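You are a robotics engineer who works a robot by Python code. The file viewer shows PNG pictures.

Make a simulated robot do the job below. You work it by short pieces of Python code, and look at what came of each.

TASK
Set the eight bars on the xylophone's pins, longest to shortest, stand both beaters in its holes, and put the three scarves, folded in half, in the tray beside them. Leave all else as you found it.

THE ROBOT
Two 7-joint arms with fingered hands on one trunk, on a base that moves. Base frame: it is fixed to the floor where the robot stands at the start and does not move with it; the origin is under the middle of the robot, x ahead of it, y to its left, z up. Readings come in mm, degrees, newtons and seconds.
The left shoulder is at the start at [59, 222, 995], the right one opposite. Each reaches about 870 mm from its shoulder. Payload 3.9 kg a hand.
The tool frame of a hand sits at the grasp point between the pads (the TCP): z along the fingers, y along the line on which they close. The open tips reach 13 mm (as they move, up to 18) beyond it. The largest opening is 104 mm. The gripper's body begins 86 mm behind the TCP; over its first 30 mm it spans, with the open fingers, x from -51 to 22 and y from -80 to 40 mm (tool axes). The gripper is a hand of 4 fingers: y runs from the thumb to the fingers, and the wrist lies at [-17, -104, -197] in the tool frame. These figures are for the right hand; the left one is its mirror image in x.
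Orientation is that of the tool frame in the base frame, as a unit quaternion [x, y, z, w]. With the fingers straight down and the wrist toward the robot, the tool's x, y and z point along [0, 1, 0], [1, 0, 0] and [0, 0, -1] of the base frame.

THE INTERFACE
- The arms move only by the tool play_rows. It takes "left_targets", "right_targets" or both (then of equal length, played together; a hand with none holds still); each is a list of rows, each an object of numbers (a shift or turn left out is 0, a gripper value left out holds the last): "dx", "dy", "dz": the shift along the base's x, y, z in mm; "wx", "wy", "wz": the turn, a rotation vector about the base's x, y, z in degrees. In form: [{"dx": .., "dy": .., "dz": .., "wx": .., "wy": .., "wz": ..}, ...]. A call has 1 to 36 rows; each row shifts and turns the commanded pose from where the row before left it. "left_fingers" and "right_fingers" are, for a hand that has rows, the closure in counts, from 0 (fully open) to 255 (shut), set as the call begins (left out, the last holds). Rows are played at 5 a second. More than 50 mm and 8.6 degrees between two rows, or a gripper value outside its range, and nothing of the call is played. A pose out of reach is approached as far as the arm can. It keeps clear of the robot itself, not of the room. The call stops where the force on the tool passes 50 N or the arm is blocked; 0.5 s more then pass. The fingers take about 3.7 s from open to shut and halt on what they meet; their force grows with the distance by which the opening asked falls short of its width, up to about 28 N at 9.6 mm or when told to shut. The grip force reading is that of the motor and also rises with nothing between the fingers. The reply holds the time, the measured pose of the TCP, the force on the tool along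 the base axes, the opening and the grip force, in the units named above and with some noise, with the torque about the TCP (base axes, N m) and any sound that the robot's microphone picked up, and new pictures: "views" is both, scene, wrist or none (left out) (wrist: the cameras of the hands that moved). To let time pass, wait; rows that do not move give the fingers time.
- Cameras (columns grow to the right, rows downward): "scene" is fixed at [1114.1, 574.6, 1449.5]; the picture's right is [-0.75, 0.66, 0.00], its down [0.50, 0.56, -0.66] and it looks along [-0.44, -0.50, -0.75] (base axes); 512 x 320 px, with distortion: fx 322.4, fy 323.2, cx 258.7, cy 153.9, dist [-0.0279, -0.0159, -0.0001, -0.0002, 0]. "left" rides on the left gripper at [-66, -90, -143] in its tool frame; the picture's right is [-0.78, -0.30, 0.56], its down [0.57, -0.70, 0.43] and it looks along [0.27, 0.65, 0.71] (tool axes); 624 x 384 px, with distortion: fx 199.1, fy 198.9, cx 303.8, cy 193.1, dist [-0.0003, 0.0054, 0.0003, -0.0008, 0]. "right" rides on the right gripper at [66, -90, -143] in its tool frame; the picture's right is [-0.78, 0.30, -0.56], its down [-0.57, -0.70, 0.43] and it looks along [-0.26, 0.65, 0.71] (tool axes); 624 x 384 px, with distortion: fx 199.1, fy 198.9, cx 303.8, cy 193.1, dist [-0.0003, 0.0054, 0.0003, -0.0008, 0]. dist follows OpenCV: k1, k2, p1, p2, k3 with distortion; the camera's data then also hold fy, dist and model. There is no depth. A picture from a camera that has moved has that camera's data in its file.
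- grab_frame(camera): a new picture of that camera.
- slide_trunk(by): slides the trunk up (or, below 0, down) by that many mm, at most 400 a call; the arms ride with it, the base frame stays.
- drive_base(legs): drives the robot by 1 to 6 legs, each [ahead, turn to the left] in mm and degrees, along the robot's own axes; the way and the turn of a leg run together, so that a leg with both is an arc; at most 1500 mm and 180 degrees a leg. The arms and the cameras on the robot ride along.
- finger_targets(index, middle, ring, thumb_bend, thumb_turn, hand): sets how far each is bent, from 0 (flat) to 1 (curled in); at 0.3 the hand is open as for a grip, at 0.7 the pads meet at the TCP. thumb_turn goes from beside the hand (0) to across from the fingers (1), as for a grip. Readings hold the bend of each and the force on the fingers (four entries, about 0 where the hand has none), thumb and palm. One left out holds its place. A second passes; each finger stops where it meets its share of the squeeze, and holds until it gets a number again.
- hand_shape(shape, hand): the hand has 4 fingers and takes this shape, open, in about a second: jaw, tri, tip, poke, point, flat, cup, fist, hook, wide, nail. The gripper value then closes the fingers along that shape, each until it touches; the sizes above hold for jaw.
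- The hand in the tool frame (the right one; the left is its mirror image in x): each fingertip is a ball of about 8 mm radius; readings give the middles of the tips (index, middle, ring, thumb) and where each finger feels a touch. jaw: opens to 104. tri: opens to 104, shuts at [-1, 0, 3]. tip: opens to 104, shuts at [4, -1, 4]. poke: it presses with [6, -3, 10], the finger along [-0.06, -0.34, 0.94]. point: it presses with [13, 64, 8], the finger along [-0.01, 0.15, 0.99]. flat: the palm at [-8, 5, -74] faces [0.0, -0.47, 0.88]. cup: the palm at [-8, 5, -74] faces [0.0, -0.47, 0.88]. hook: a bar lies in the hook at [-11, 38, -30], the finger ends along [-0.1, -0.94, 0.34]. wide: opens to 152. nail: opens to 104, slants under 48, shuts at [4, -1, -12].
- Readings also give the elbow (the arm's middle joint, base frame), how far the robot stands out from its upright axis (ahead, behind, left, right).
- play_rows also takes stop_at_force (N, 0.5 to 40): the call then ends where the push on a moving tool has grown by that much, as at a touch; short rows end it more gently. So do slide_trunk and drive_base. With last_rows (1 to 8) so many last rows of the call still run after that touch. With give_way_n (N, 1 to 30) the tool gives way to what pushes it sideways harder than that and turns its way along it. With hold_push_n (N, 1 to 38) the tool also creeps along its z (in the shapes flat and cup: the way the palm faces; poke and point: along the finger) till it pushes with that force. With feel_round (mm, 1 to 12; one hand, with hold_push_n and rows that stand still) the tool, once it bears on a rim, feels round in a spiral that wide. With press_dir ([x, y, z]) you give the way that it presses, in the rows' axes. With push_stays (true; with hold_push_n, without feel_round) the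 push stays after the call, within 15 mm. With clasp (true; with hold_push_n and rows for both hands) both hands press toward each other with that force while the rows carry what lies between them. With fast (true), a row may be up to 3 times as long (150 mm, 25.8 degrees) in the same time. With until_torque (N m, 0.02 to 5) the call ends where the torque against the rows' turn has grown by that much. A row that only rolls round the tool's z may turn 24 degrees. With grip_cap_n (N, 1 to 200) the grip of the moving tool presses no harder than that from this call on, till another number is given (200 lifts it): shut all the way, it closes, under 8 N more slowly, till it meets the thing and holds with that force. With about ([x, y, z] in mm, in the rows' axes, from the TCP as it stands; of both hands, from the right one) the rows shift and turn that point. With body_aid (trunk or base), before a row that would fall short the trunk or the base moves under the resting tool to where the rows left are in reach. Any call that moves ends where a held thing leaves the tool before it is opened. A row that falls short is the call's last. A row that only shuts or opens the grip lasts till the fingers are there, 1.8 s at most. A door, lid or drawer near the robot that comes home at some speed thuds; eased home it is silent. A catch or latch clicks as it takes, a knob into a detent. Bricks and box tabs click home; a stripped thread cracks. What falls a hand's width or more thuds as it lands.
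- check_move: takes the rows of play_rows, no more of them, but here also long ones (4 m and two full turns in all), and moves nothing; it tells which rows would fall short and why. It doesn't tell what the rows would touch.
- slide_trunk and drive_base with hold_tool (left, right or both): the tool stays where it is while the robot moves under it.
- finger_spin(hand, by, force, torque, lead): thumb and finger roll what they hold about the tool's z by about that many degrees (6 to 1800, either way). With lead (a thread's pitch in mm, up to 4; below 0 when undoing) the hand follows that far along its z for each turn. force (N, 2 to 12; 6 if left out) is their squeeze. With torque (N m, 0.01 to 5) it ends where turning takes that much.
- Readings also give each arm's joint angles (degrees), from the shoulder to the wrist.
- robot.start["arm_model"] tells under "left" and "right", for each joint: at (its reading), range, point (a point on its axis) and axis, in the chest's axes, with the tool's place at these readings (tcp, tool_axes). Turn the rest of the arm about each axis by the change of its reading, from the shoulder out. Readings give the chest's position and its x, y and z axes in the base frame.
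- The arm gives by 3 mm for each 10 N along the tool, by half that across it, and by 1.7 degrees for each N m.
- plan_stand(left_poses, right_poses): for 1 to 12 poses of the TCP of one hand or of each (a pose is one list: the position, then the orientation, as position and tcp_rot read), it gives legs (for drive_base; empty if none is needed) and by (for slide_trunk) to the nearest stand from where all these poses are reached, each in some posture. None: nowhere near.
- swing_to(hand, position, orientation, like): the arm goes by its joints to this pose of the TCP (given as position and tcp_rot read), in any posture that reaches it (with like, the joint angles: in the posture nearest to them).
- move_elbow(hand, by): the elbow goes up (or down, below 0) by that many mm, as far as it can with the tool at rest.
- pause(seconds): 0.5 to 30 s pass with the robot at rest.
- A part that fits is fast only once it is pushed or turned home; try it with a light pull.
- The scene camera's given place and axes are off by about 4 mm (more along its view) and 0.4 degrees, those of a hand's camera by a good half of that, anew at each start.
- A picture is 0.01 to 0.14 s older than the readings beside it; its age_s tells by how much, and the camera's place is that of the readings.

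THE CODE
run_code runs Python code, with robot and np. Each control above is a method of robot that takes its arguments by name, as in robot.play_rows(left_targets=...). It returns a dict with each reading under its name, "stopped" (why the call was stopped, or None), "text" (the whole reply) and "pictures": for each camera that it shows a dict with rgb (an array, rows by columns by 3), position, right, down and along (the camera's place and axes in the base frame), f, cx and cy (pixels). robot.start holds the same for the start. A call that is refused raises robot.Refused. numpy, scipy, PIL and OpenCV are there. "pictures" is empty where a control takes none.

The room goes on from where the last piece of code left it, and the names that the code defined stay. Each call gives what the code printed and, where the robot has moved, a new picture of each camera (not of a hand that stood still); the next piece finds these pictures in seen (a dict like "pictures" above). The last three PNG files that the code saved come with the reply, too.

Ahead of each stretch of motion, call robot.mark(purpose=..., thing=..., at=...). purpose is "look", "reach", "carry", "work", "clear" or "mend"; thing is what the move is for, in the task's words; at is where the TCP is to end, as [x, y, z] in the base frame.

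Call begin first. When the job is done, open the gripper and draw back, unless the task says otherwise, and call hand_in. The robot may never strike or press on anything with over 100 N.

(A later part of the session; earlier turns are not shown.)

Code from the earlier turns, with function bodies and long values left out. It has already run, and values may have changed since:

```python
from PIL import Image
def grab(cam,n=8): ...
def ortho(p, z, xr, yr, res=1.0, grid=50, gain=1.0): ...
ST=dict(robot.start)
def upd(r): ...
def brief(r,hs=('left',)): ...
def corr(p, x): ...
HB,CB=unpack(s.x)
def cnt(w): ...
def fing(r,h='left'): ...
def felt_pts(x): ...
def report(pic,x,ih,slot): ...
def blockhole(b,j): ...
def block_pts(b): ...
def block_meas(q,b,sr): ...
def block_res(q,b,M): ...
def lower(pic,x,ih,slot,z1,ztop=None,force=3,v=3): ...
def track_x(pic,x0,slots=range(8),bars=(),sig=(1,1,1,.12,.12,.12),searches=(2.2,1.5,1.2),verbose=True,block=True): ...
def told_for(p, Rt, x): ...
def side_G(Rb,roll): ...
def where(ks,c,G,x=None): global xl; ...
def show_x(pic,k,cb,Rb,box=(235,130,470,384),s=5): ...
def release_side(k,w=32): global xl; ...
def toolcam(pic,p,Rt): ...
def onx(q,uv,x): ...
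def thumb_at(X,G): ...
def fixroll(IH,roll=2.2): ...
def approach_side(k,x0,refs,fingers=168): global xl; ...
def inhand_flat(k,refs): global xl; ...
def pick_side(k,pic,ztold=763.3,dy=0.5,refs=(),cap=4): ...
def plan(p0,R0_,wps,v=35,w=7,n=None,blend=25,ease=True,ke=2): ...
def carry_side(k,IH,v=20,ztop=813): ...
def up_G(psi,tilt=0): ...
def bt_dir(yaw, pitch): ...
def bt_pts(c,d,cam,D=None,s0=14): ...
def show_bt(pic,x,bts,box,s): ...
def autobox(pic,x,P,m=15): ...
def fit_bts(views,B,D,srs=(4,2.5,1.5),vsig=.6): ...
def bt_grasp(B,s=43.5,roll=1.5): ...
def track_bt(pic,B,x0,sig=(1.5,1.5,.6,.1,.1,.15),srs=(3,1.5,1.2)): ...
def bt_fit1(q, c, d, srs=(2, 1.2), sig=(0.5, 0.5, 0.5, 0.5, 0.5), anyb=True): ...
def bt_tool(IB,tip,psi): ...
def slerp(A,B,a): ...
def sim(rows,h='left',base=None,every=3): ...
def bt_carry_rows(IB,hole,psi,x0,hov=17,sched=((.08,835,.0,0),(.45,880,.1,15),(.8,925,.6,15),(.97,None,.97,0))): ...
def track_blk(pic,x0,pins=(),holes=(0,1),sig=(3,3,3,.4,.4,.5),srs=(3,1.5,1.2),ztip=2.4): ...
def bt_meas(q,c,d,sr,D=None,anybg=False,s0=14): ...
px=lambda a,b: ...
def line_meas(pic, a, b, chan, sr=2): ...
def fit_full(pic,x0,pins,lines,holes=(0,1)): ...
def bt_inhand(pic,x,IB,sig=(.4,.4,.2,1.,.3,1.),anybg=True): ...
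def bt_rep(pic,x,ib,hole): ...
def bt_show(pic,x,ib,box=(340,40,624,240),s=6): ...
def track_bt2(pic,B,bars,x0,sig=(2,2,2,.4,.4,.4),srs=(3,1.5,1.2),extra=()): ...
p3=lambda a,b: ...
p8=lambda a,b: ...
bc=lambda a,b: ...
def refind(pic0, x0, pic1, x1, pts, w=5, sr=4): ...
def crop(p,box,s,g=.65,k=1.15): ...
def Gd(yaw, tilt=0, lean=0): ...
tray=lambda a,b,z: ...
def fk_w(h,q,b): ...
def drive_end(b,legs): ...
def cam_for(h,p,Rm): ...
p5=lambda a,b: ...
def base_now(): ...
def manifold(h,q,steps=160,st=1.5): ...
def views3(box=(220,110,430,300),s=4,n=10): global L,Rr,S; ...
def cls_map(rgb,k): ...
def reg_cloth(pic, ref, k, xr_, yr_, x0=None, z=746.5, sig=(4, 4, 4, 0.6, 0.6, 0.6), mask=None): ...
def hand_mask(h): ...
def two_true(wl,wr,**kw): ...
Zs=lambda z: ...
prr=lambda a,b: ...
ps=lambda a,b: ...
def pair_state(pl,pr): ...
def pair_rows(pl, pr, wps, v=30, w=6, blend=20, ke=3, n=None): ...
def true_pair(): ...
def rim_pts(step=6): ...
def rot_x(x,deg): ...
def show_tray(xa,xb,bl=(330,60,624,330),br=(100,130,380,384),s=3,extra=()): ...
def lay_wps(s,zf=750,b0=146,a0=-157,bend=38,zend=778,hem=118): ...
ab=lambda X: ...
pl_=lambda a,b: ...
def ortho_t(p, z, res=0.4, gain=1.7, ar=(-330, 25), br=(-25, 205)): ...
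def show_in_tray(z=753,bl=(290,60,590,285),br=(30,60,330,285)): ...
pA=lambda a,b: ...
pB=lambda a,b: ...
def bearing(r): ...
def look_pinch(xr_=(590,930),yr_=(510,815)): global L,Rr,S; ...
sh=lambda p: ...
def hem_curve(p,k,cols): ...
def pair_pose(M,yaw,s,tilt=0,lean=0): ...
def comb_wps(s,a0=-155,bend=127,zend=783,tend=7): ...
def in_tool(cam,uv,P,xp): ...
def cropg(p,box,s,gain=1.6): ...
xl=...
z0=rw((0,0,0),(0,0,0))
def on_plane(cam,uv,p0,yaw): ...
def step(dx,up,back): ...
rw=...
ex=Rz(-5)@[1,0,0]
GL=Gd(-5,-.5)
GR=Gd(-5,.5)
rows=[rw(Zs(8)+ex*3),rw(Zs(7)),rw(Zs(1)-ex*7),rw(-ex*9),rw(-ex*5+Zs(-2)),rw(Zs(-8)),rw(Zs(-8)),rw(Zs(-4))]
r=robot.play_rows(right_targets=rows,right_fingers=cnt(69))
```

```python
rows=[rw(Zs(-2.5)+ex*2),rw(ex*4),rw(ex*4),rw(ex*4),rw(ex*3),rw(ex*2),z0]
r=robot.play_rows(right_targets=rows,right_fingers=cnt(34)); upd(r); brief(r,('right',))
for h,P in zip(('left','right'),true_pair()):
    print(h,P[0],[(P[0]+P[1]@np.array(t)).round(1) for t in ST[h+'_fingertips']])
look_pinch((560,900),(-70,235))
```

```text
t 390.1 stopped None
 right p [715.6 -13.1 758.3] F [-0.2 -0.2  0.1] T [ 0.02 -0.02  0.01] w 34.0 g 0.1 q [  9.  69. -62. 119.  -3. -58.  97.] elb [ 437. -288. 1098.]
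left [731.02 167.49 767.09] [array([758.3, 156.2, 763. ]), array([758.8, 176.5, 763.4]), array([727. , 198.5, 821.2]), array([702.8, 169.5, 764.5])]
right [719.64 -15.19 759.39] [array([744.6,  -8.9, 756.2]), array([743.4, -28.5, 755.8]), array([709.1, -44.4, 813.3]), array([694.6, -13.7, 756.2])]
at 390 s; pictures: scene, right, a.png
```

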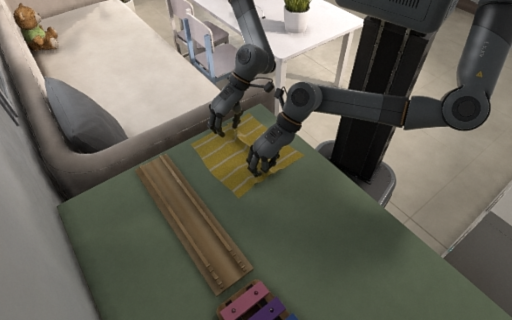

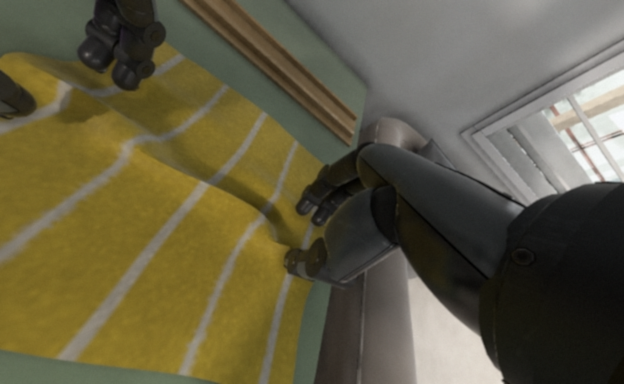

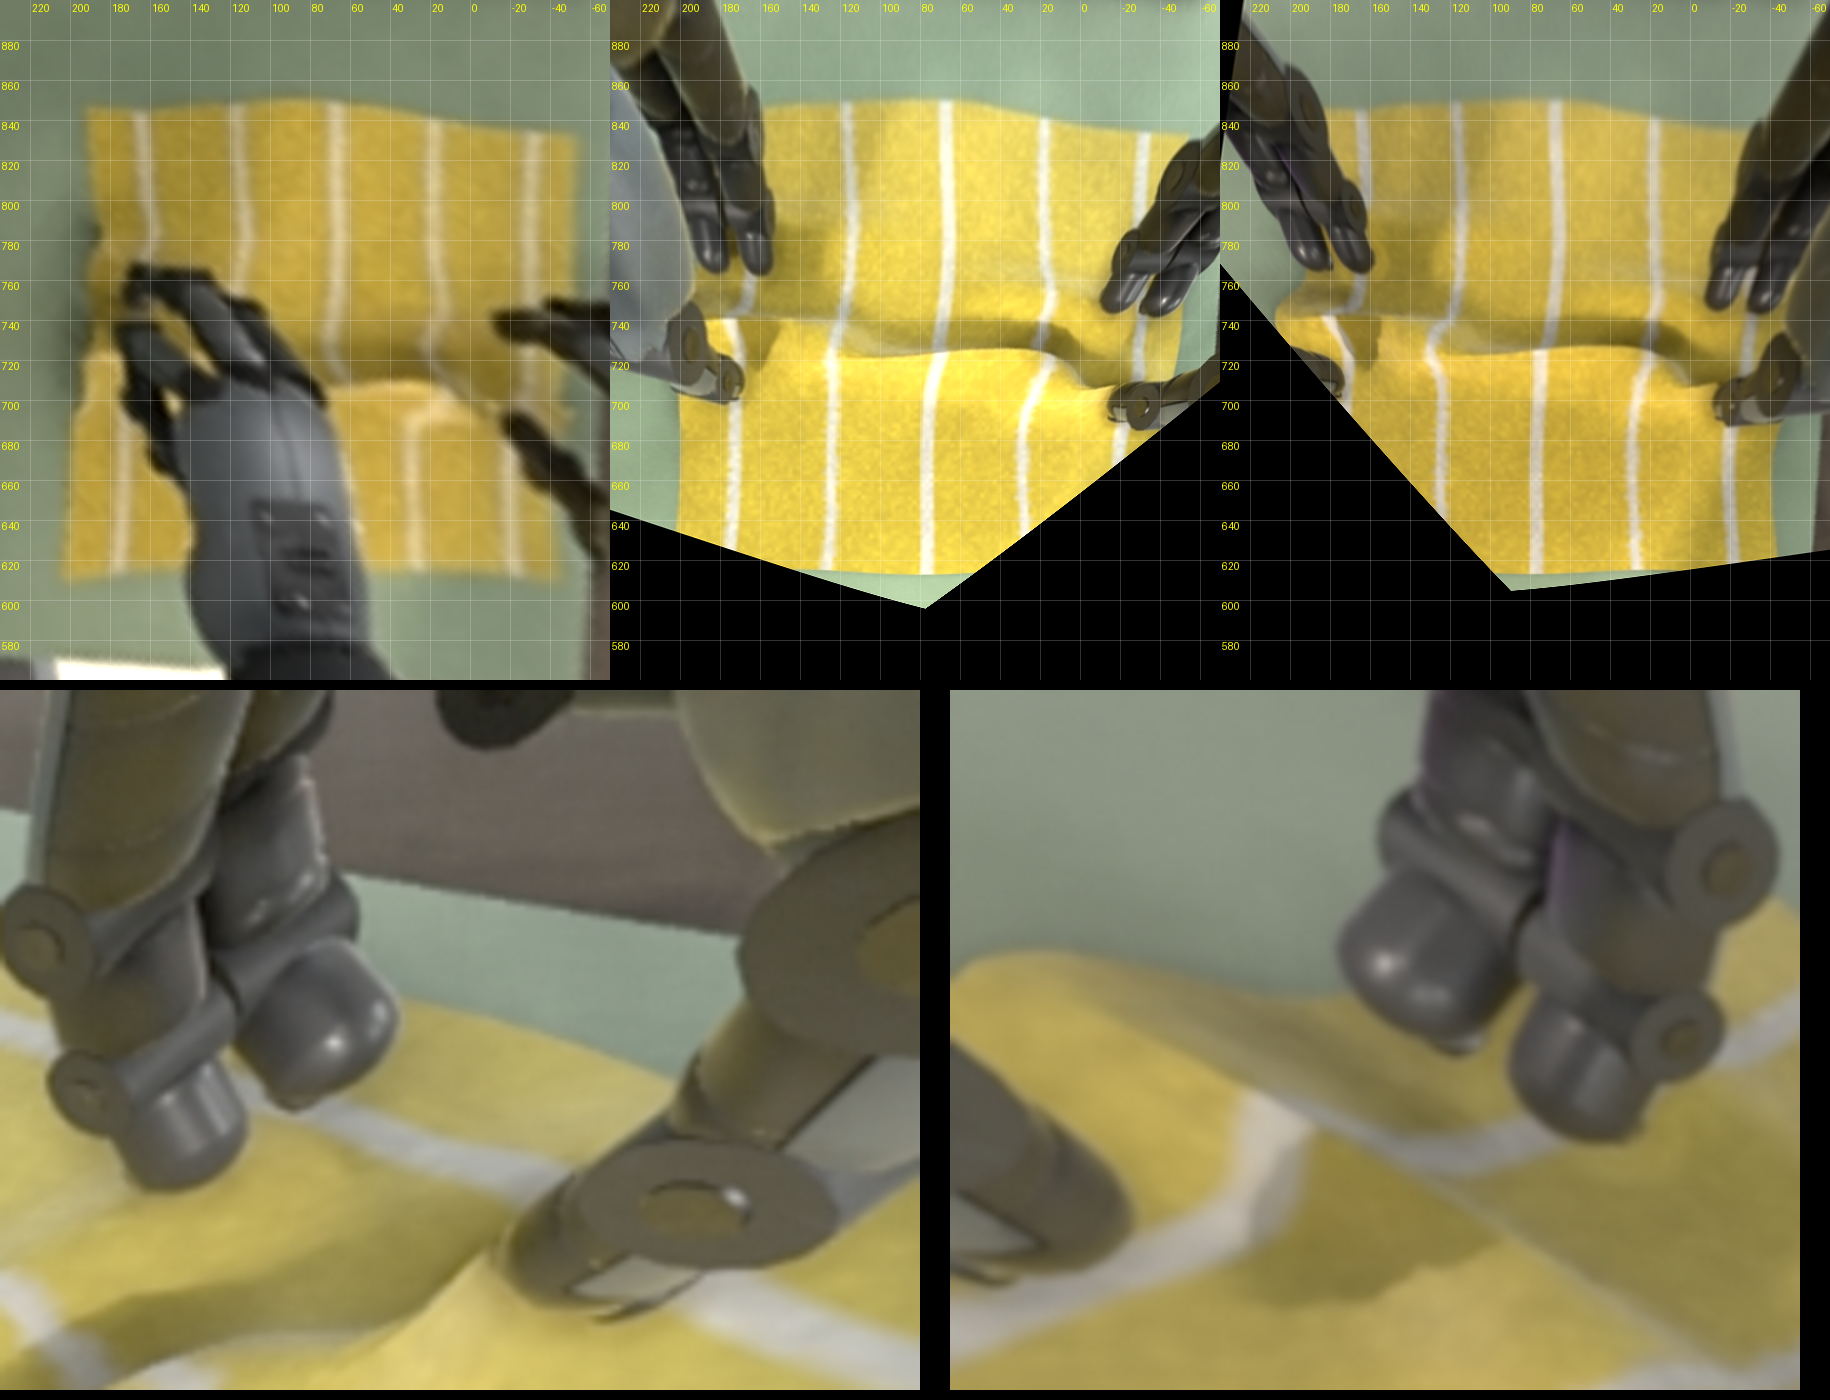

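```python
robot.mark(purpose='work',thing='yellow scarf',at=[730,167,758])
r=robot.play_rows(left_targets=[rw(-ex*1),rw(Zs(-2)),rw(Zs(-2)),rw(Zs(-1))],right_targets=[rw(Zs(5)),rw(Zs(9)),rw(Zs(8)),rw(Zs(4))]); upd(r)
F0={h:(np.array(r[h+'_ft_force']),np.array(r[h+'_torque'])) for h in ('left','right')}
r=robot.play_rows(left_targets=[z0]*7,hold_push_n=6); upd(r); brief(r,('left','right')); fing(r,'left'); bearing(r)
for h,P in zip(('left','right'),true_pair()):
    print(h,P[0],[(P[0]+P[1]@np.array(t)).round(1) for t in ST[h+'_fingertips']])
look_pinch((560,900),(-70,235))
```

```text
t 393.2 stopped None
 left p [731.7 169.8 753.6] F [-0.1  1.6  5.4] T [-0.04 -0.01 -0.03] w 40.7 g 0.0 q [ 33.  19. -74.  91.   1. -66.  72.] elb [429. 478. 991.]
 right p [715.  -12.9 785. ] F [-0.1 -0.1 -0.2] T [ 0.01 -0.02  0.  ] w 34.3 g 0.0 q [ 10.  72. -60. 124.   0. -60.  96.] elb [ 438. -294. 1113.]
 ff [0.1, 0.1, 0.1, 0.1, 0.0, 0.0] tips [[-9.1, 27.6, 4.4], [11.5, 28.4, 3.8], [30.6, -7.2, -54.0], [-0.3, -28.3, 2.9]] touch None
left push 4.8 bears at tool y 24
right push -0.3 bears at tool y -0
left [730.62 167.72 758.2 ] [array([757.4, 156.5, 753.6]), array([759.8, 176.9, 754.2]), array([726.2, 198.7, 812.3]), array([702.4, 169.7, 755.5])]
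right [719.11 -14.74 786.12] [array([744. ,  -8.4, 782.9]), array([742.9, -28. , 782.5]), array([708.6, -43.9, 840. ]), array([694.1, -13.3, 782.9])]
at 393 s; pictures: scene, right, left, a.png
```

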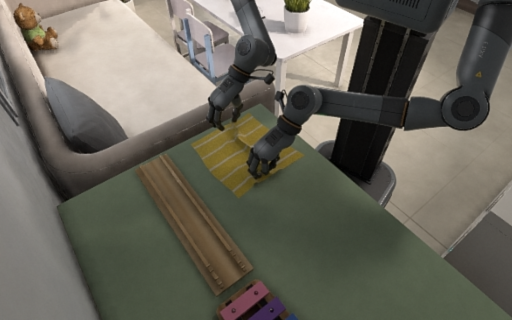

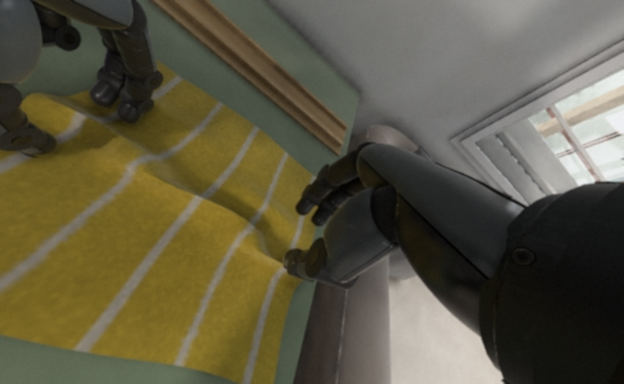

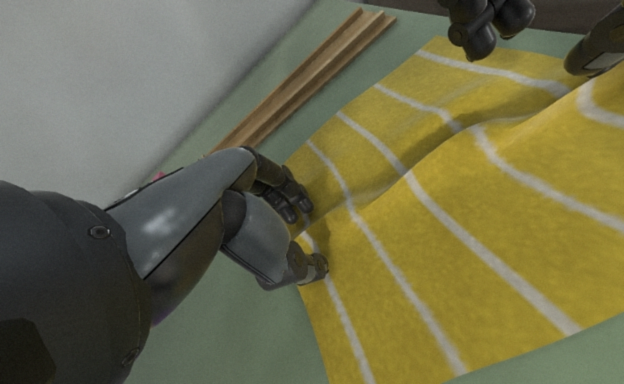

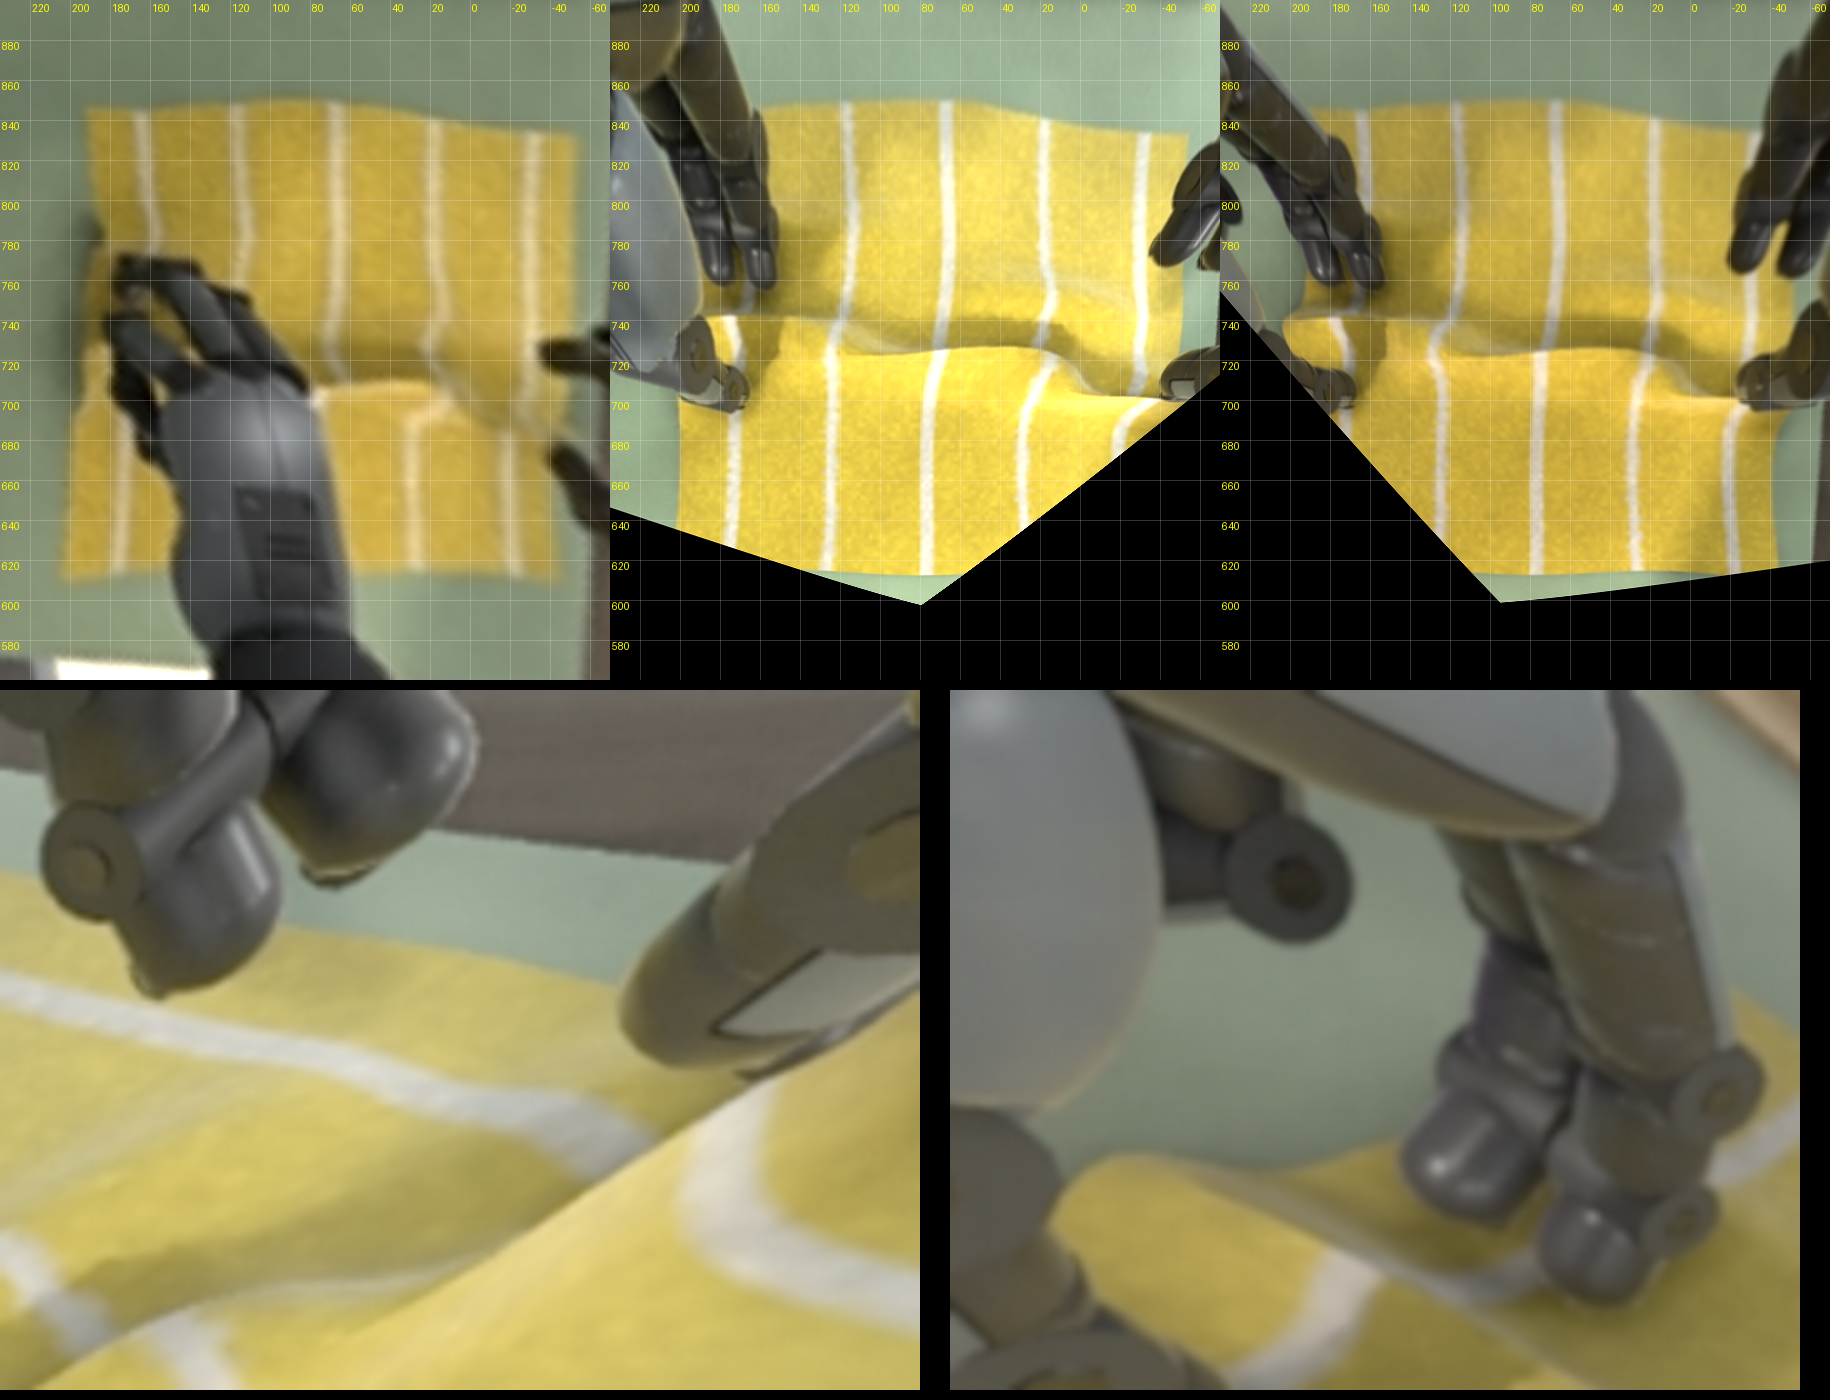

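```python
r=robot.play_rows(left_targets=[rw((0,0,0),-.3*GL[:,0])]+[z0]*2,hold_push_n=6); upd(r); bearing(r)
r=robot.play_rows(left_targets=[z0]*9,left_fingers=255,hold_push_n=6,grip_cap_n=12); upd(r); brief(r,('left',)); fing(r,'left'); bearing(r)
for h,P in zip(('left','right'),true_pair()):
    print(h,P[0],[(P[0]+P[1]@np.array(t)).round(1) for t in ST[h+'_fingertips']])
look_pinch((560,900),(-70,235))
```

```text
left push 5.8 bears at tool y 19
right push -0.1 bears at tool y 16
t 398.1 stopped None
 left p [731.1 168.8 754. ] F [ 0.1 -0.5  7. ] T [-0.07  0.25 -0.04] w 0.0 g 12.1 q [ 33.  19. -74.  91.   1. -66.  72.] elb [428. 477. 991.]
 ff [0.1, 0.0, 0.0, 0.0, 0.8, 0.0] tips [[-7.8, 6.2, 3.6], [11.1, 2.5, 4.5], [30.4, -4.6, -64.6], [0.7, -9.1, 4.1]] touch [None, None, None, [-2.7, -13.5, 13.8]]
left push 6.4 bears at tool y -22
right push -0.2 bears at tool y 0
left [730.13 166.69 758.59] [array([735.6, 158.4, 755. ]), array([733.5, 177.5, 754.1]), array([728.5, 197.4, 823.2]), array([721.1, 168.2, 754.5])]
right [718.95 -15.18 786.32] [array([743.9,  -8.9, 783.1]), array([742.7, -28.5, 782.7]), array([708.4, -44.4, 840.2]), array([693.9, -13.7, 783.1])]
at 398 s; pictures: scene, left, a.png
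```

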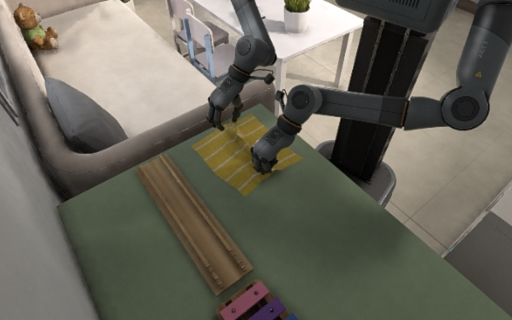

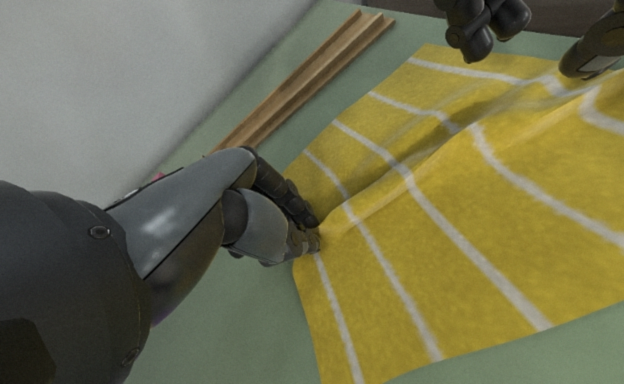

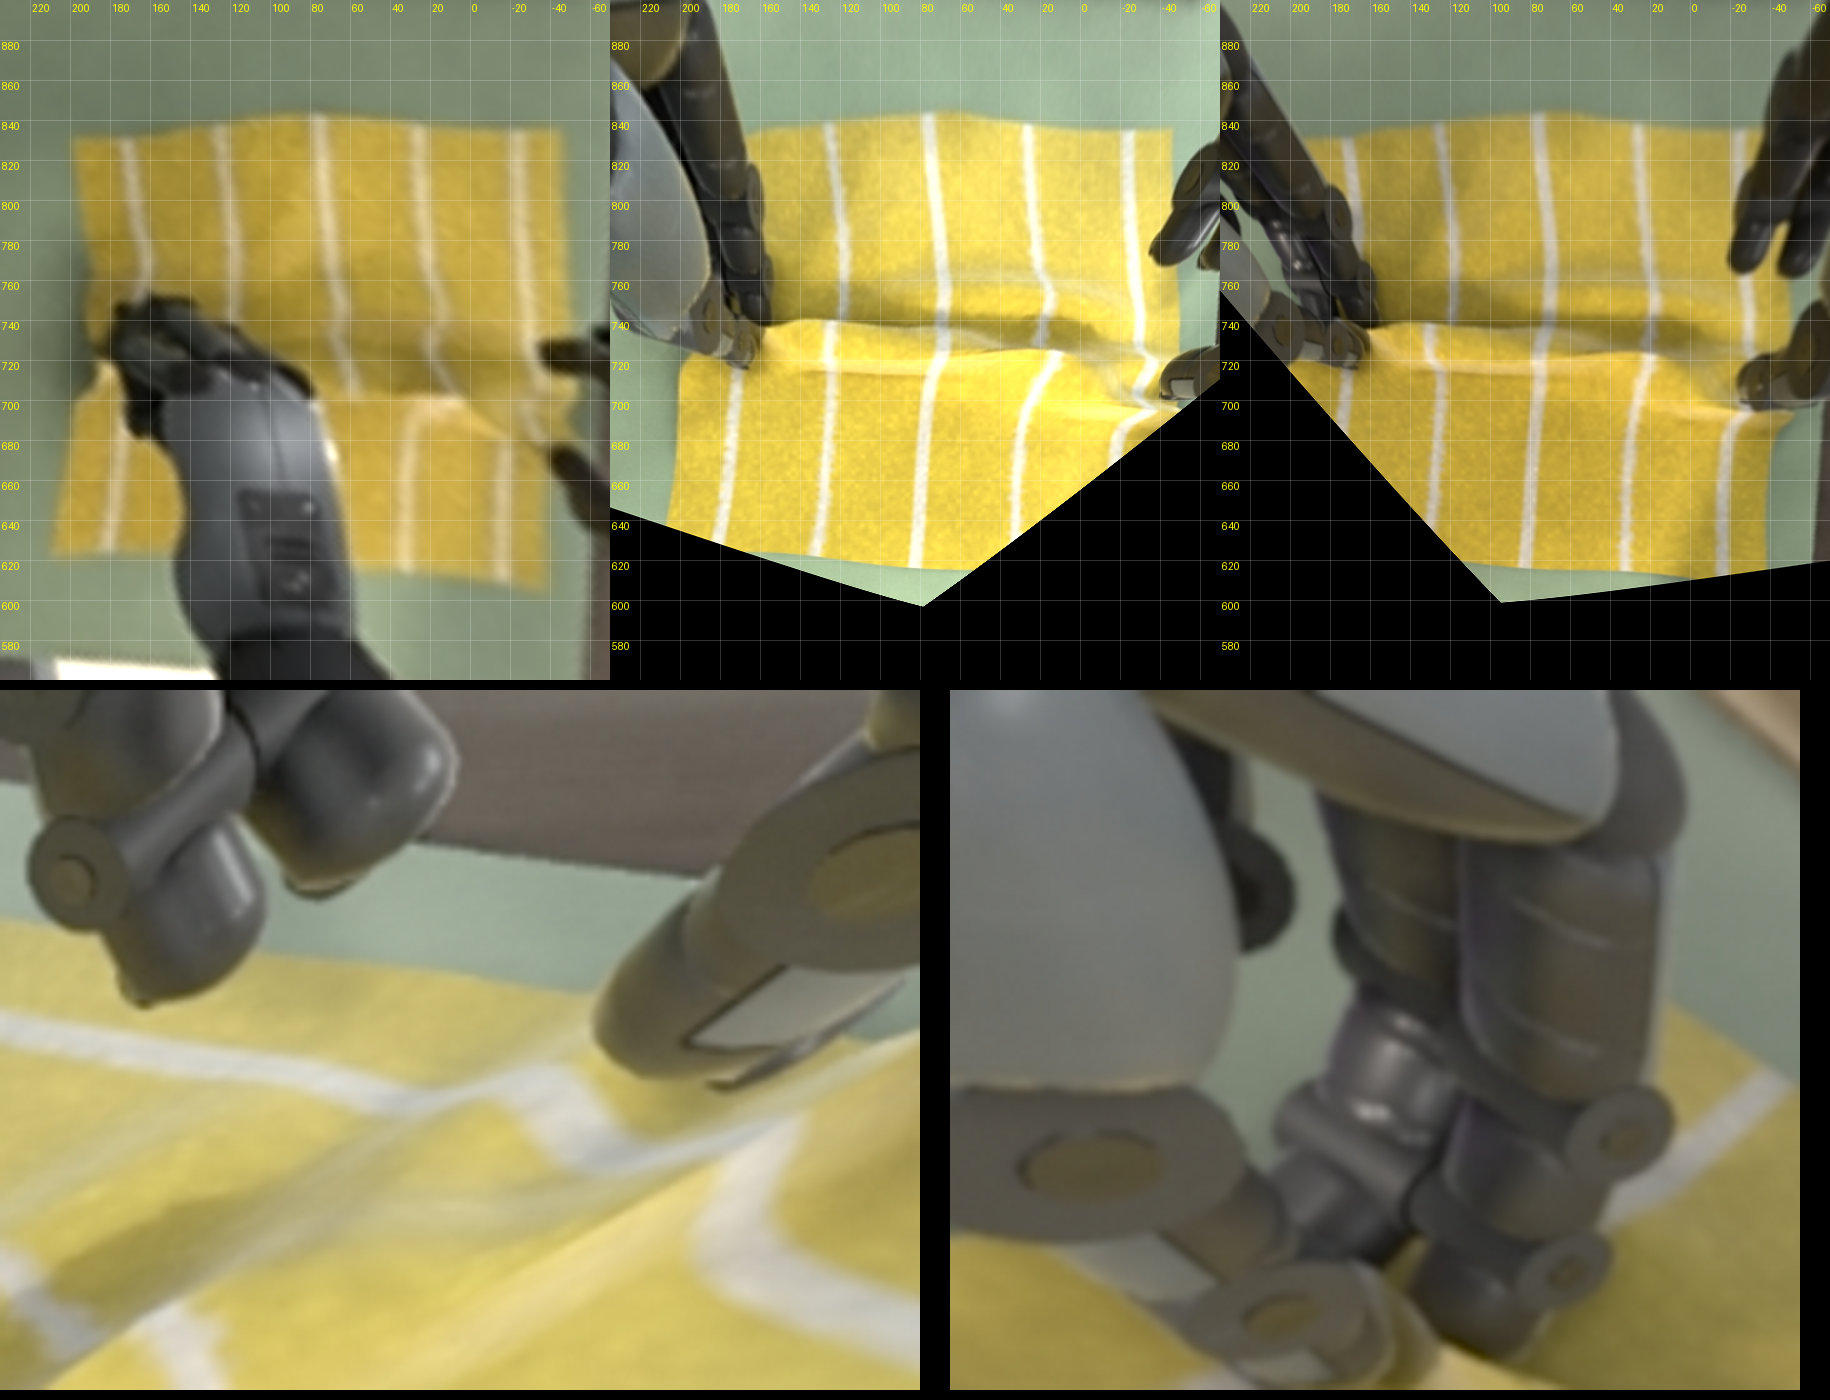

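```python
L=grab('left',20); Rr=grab('right',20); S=grab('scene',20)
W=Image.new('RGB',(1900,1650)); W.paste(cropg(L,(270,170,400,280),7,1.5),(0,0)); W.paste(cropg(Rr,(20,80,200,220),5,1.8),(940,0))
W.paste(cropg(S,(190,105,315,200),7,1.3),(0,800)); W.paste(cropg(L,(420,40,624,200),4,1.5),(940,800)); W.save('a.png')
```

```text
at 398 s; pictures: a.png
```

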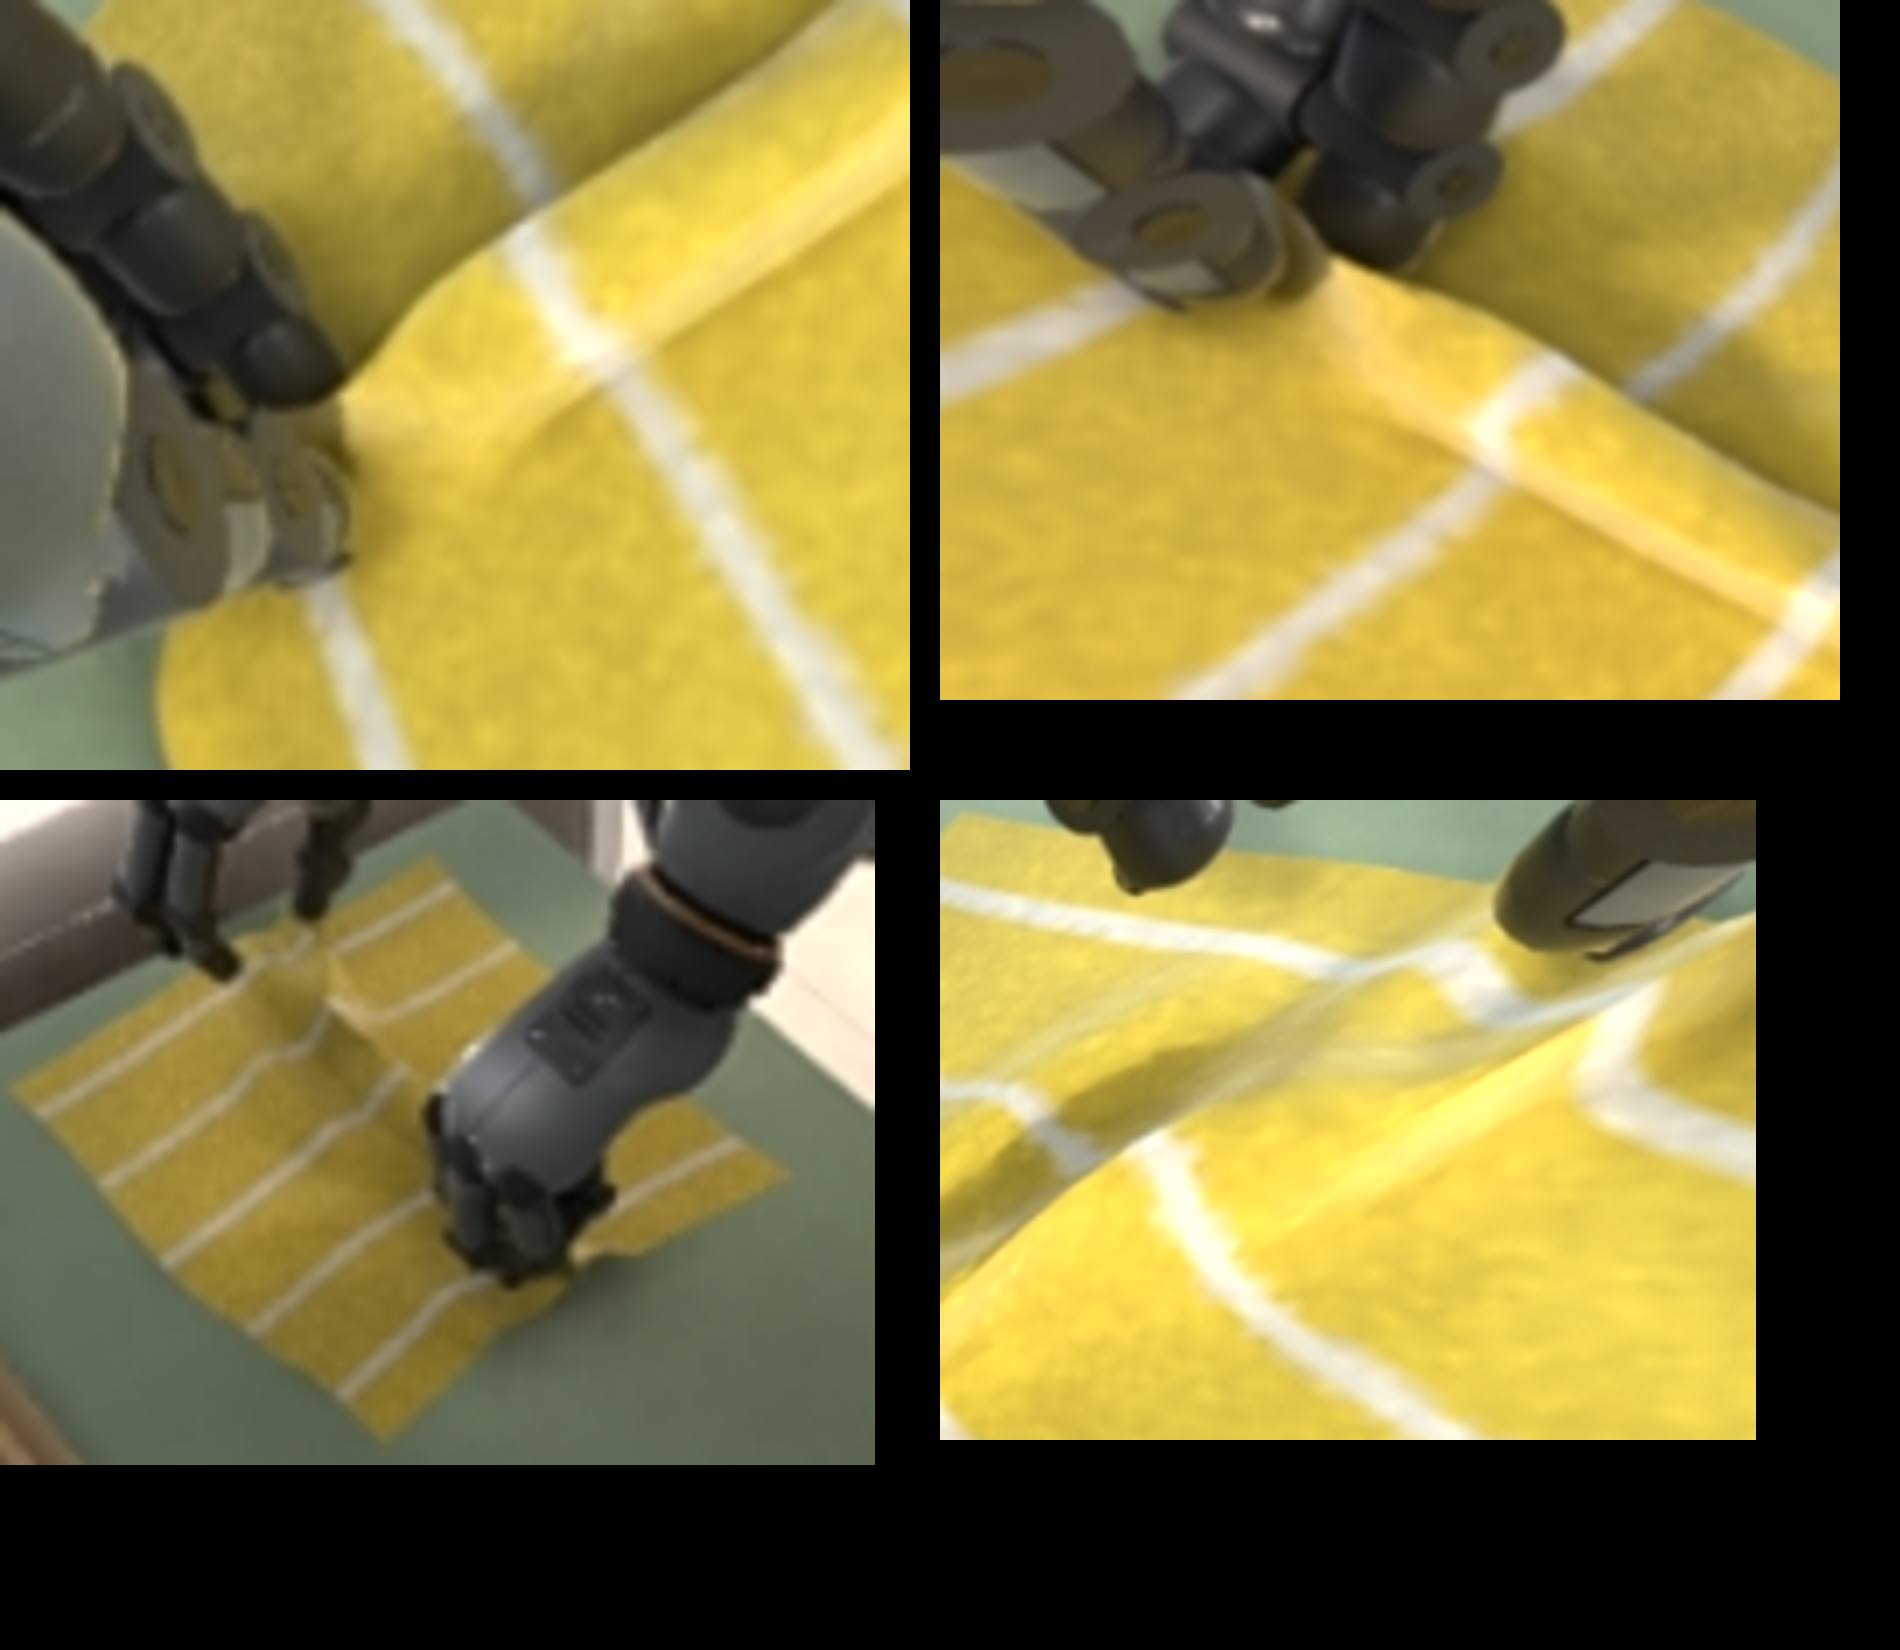

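```python
r=robot.play_rows(left_targets=[rw(Zs(d)) for d in (4,6,8,8,6,4)]); upd(r); brief(r,('left',)); fing(r,'left')
L=grab('left',12); Rr=grab('right',12); S=grab('scene',12)
def look3():
    W=Image.new('RGB',(1880,1330)); W.paste(cropg(L,(240,0,624,384),2,1.5).resize((900,900)),(0,0)); W.paste(cropg(Rr,(0,0,384,384),2,1.8).resize((900,900)),(940,0))
    W.paste(cropg(S,(180,100,320,205),4,1.3),(0,905)); W.paste(ortho(corr(S,CB['S0']),746.5,(580,870),(-70,235),0.7,20,1.4),(600,905)); W.save('a.png')
look3()
```

```text
t 399.6 stopped None
 left p [730.8 169.7 787.3] F [0.5 0.6 0.2] T [-0.1   0.07 -0.04] w 0.0 g 12.5 q [ 34.  20. -72.  96.   3. -70.  70.] elb [432. 483. 995.]
 ff [0.0, 0.1, 0.0, 0.0, 0.1, 0.0] tips [[-6.5, 5.7, 4.2], [11.1, 4.1, 4.2], [30.4, -4.6, -64.6], [1.0, -7.4, 4.0]] touch None
at 400 s; pictures: scene, left, a.png
```

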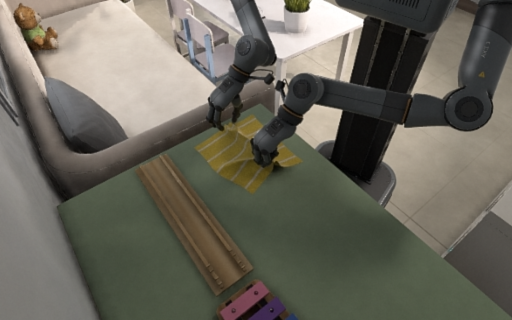

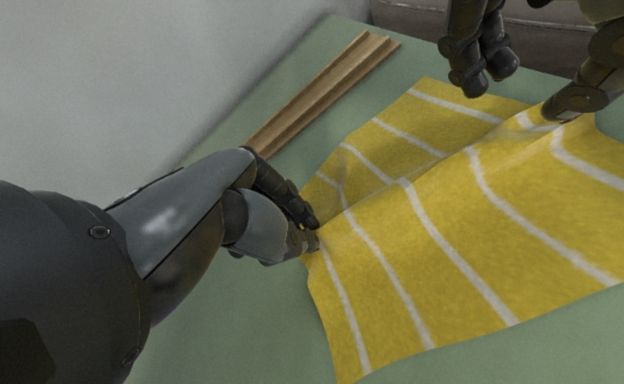

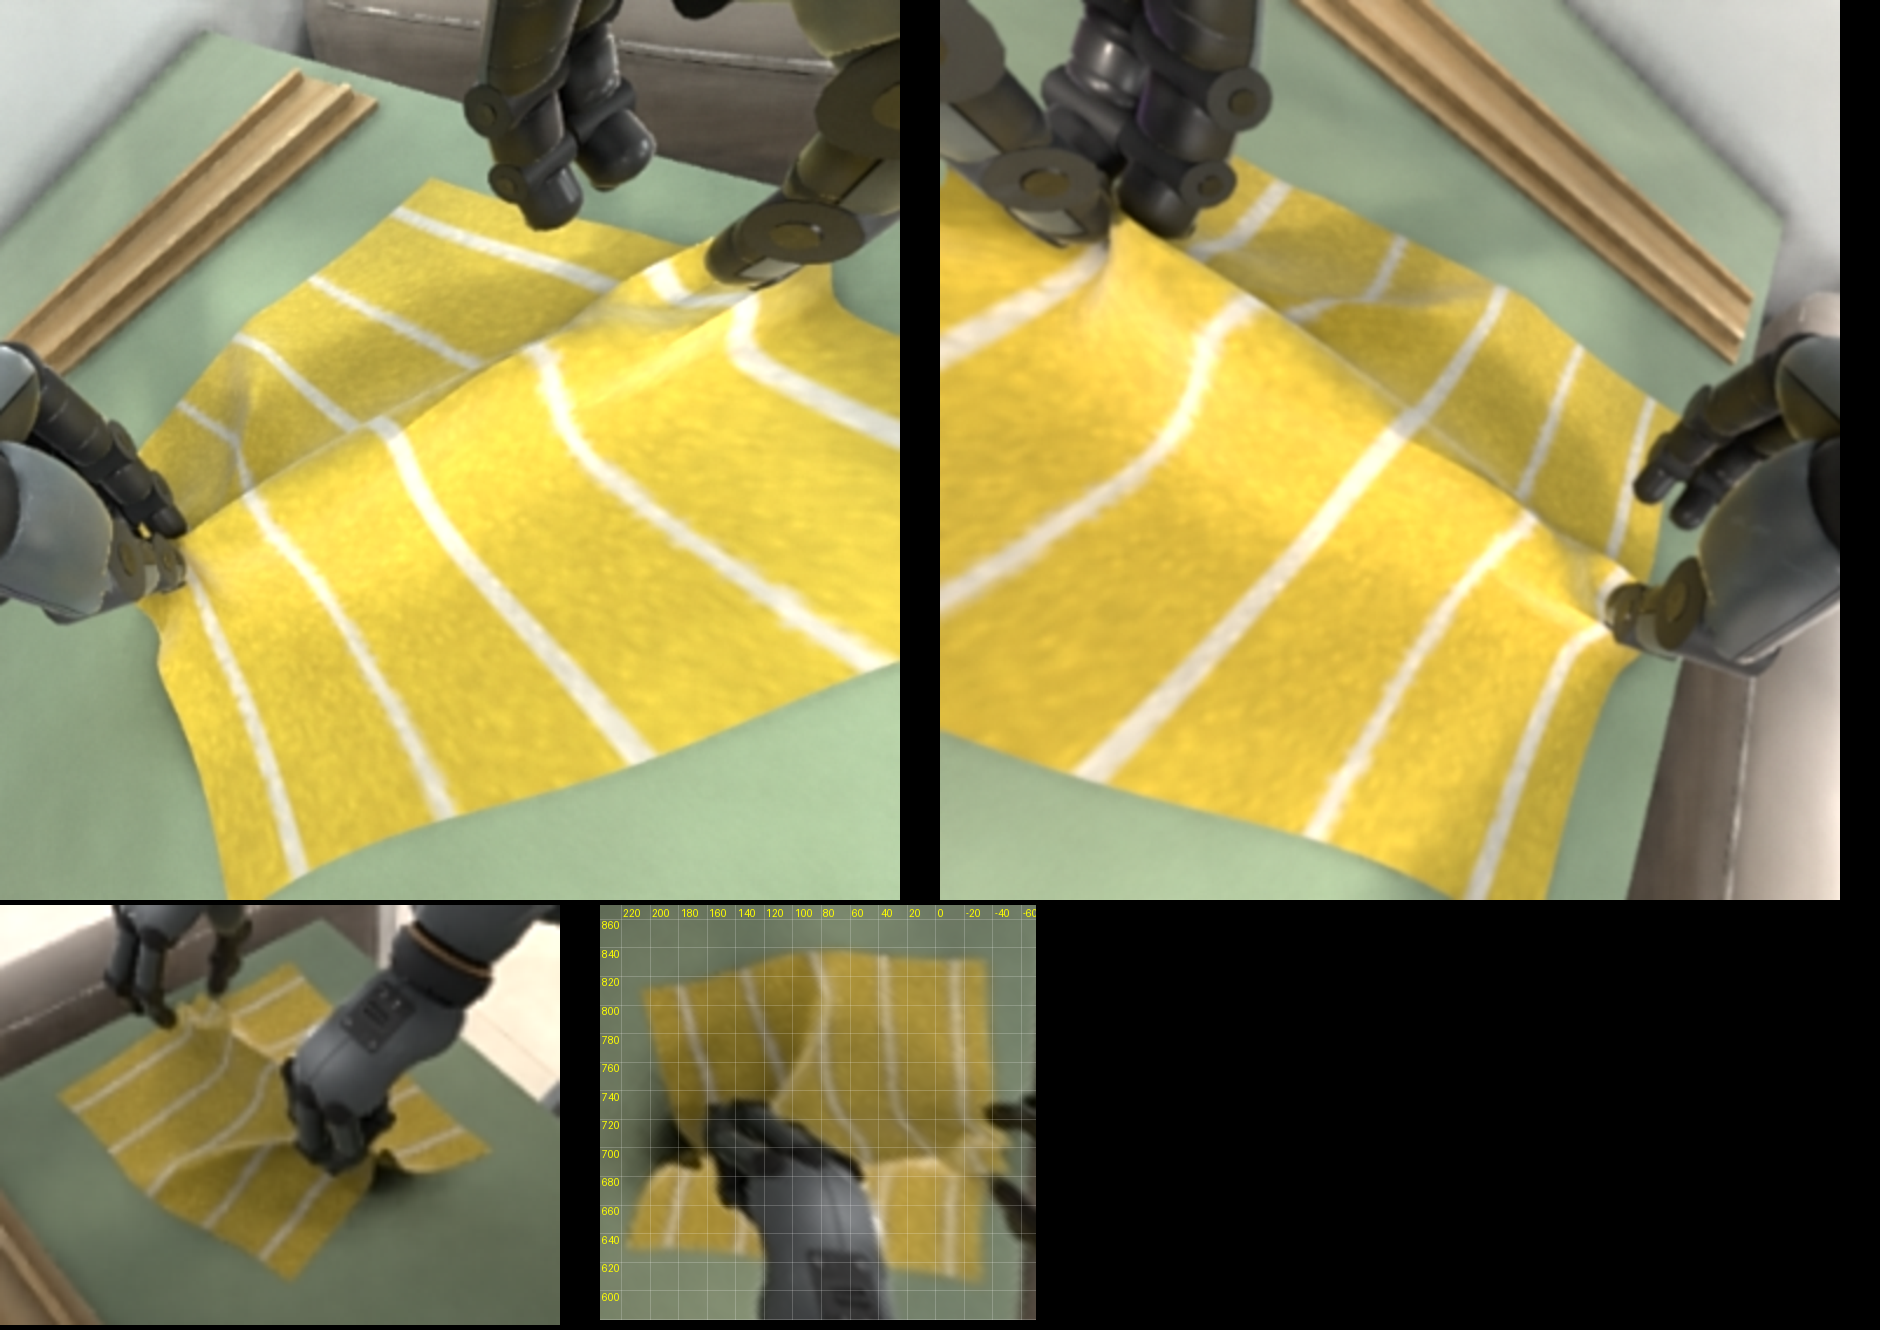

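```python
Lc=corr(L,xl); k=384/900
def prof(pts,p0,yaw):
    for q in pts: print(on_plane(Lc,(240+q[0]*k-.5,q[1]*k-.5),p0,yaw).round(1))
prof(((395,210),(500,250),(612,285),(655,262),(668,290),(700,303),(748,300),(742,325),(742,350),(780,375),(890,432)),(720,-12.5,747),-.8)
print()
prof(((312,278),(400,325),(478,365),(532,345),(550,380),(570,430),(640,495),(880,660)),(720,35.5,747),-.3)
W=Image.new('RGB',(1900,900)); W.paste(cropg(L,(470,70,624,200),6,1.4),(0,0)); W.paste(cropg(S,(205,108,265,158),14,1.3),(950,0)); W.save('a.png')
```

```text
[832.6 -14.1 746.1]
[768.6 -13.2 750.5]
[723.4 -12.5 756.9]
[713.2 -12.4 773.3]
[707.6 -12.3 764.3]
[699.  -12.2 763.9]
[689.8 -12.1 771.4]
[688.2 -12.1 761.7]
[685.3 -12.  752. ]
[675.5 -11.9 748.3]
[652.7 -11.6 743.9]

[839.3  34.9 741.6]
[767.7  35.3 754.4]
[726.1  35.5 762.8]
[705.5  35.6 792.7]
[699.2  35.6 780.4]
[691.1  35.7 759.2]
[668.2  35.8 747.5]
[617.6  36.  743.4]
at 400 s; pictures: a.png
```

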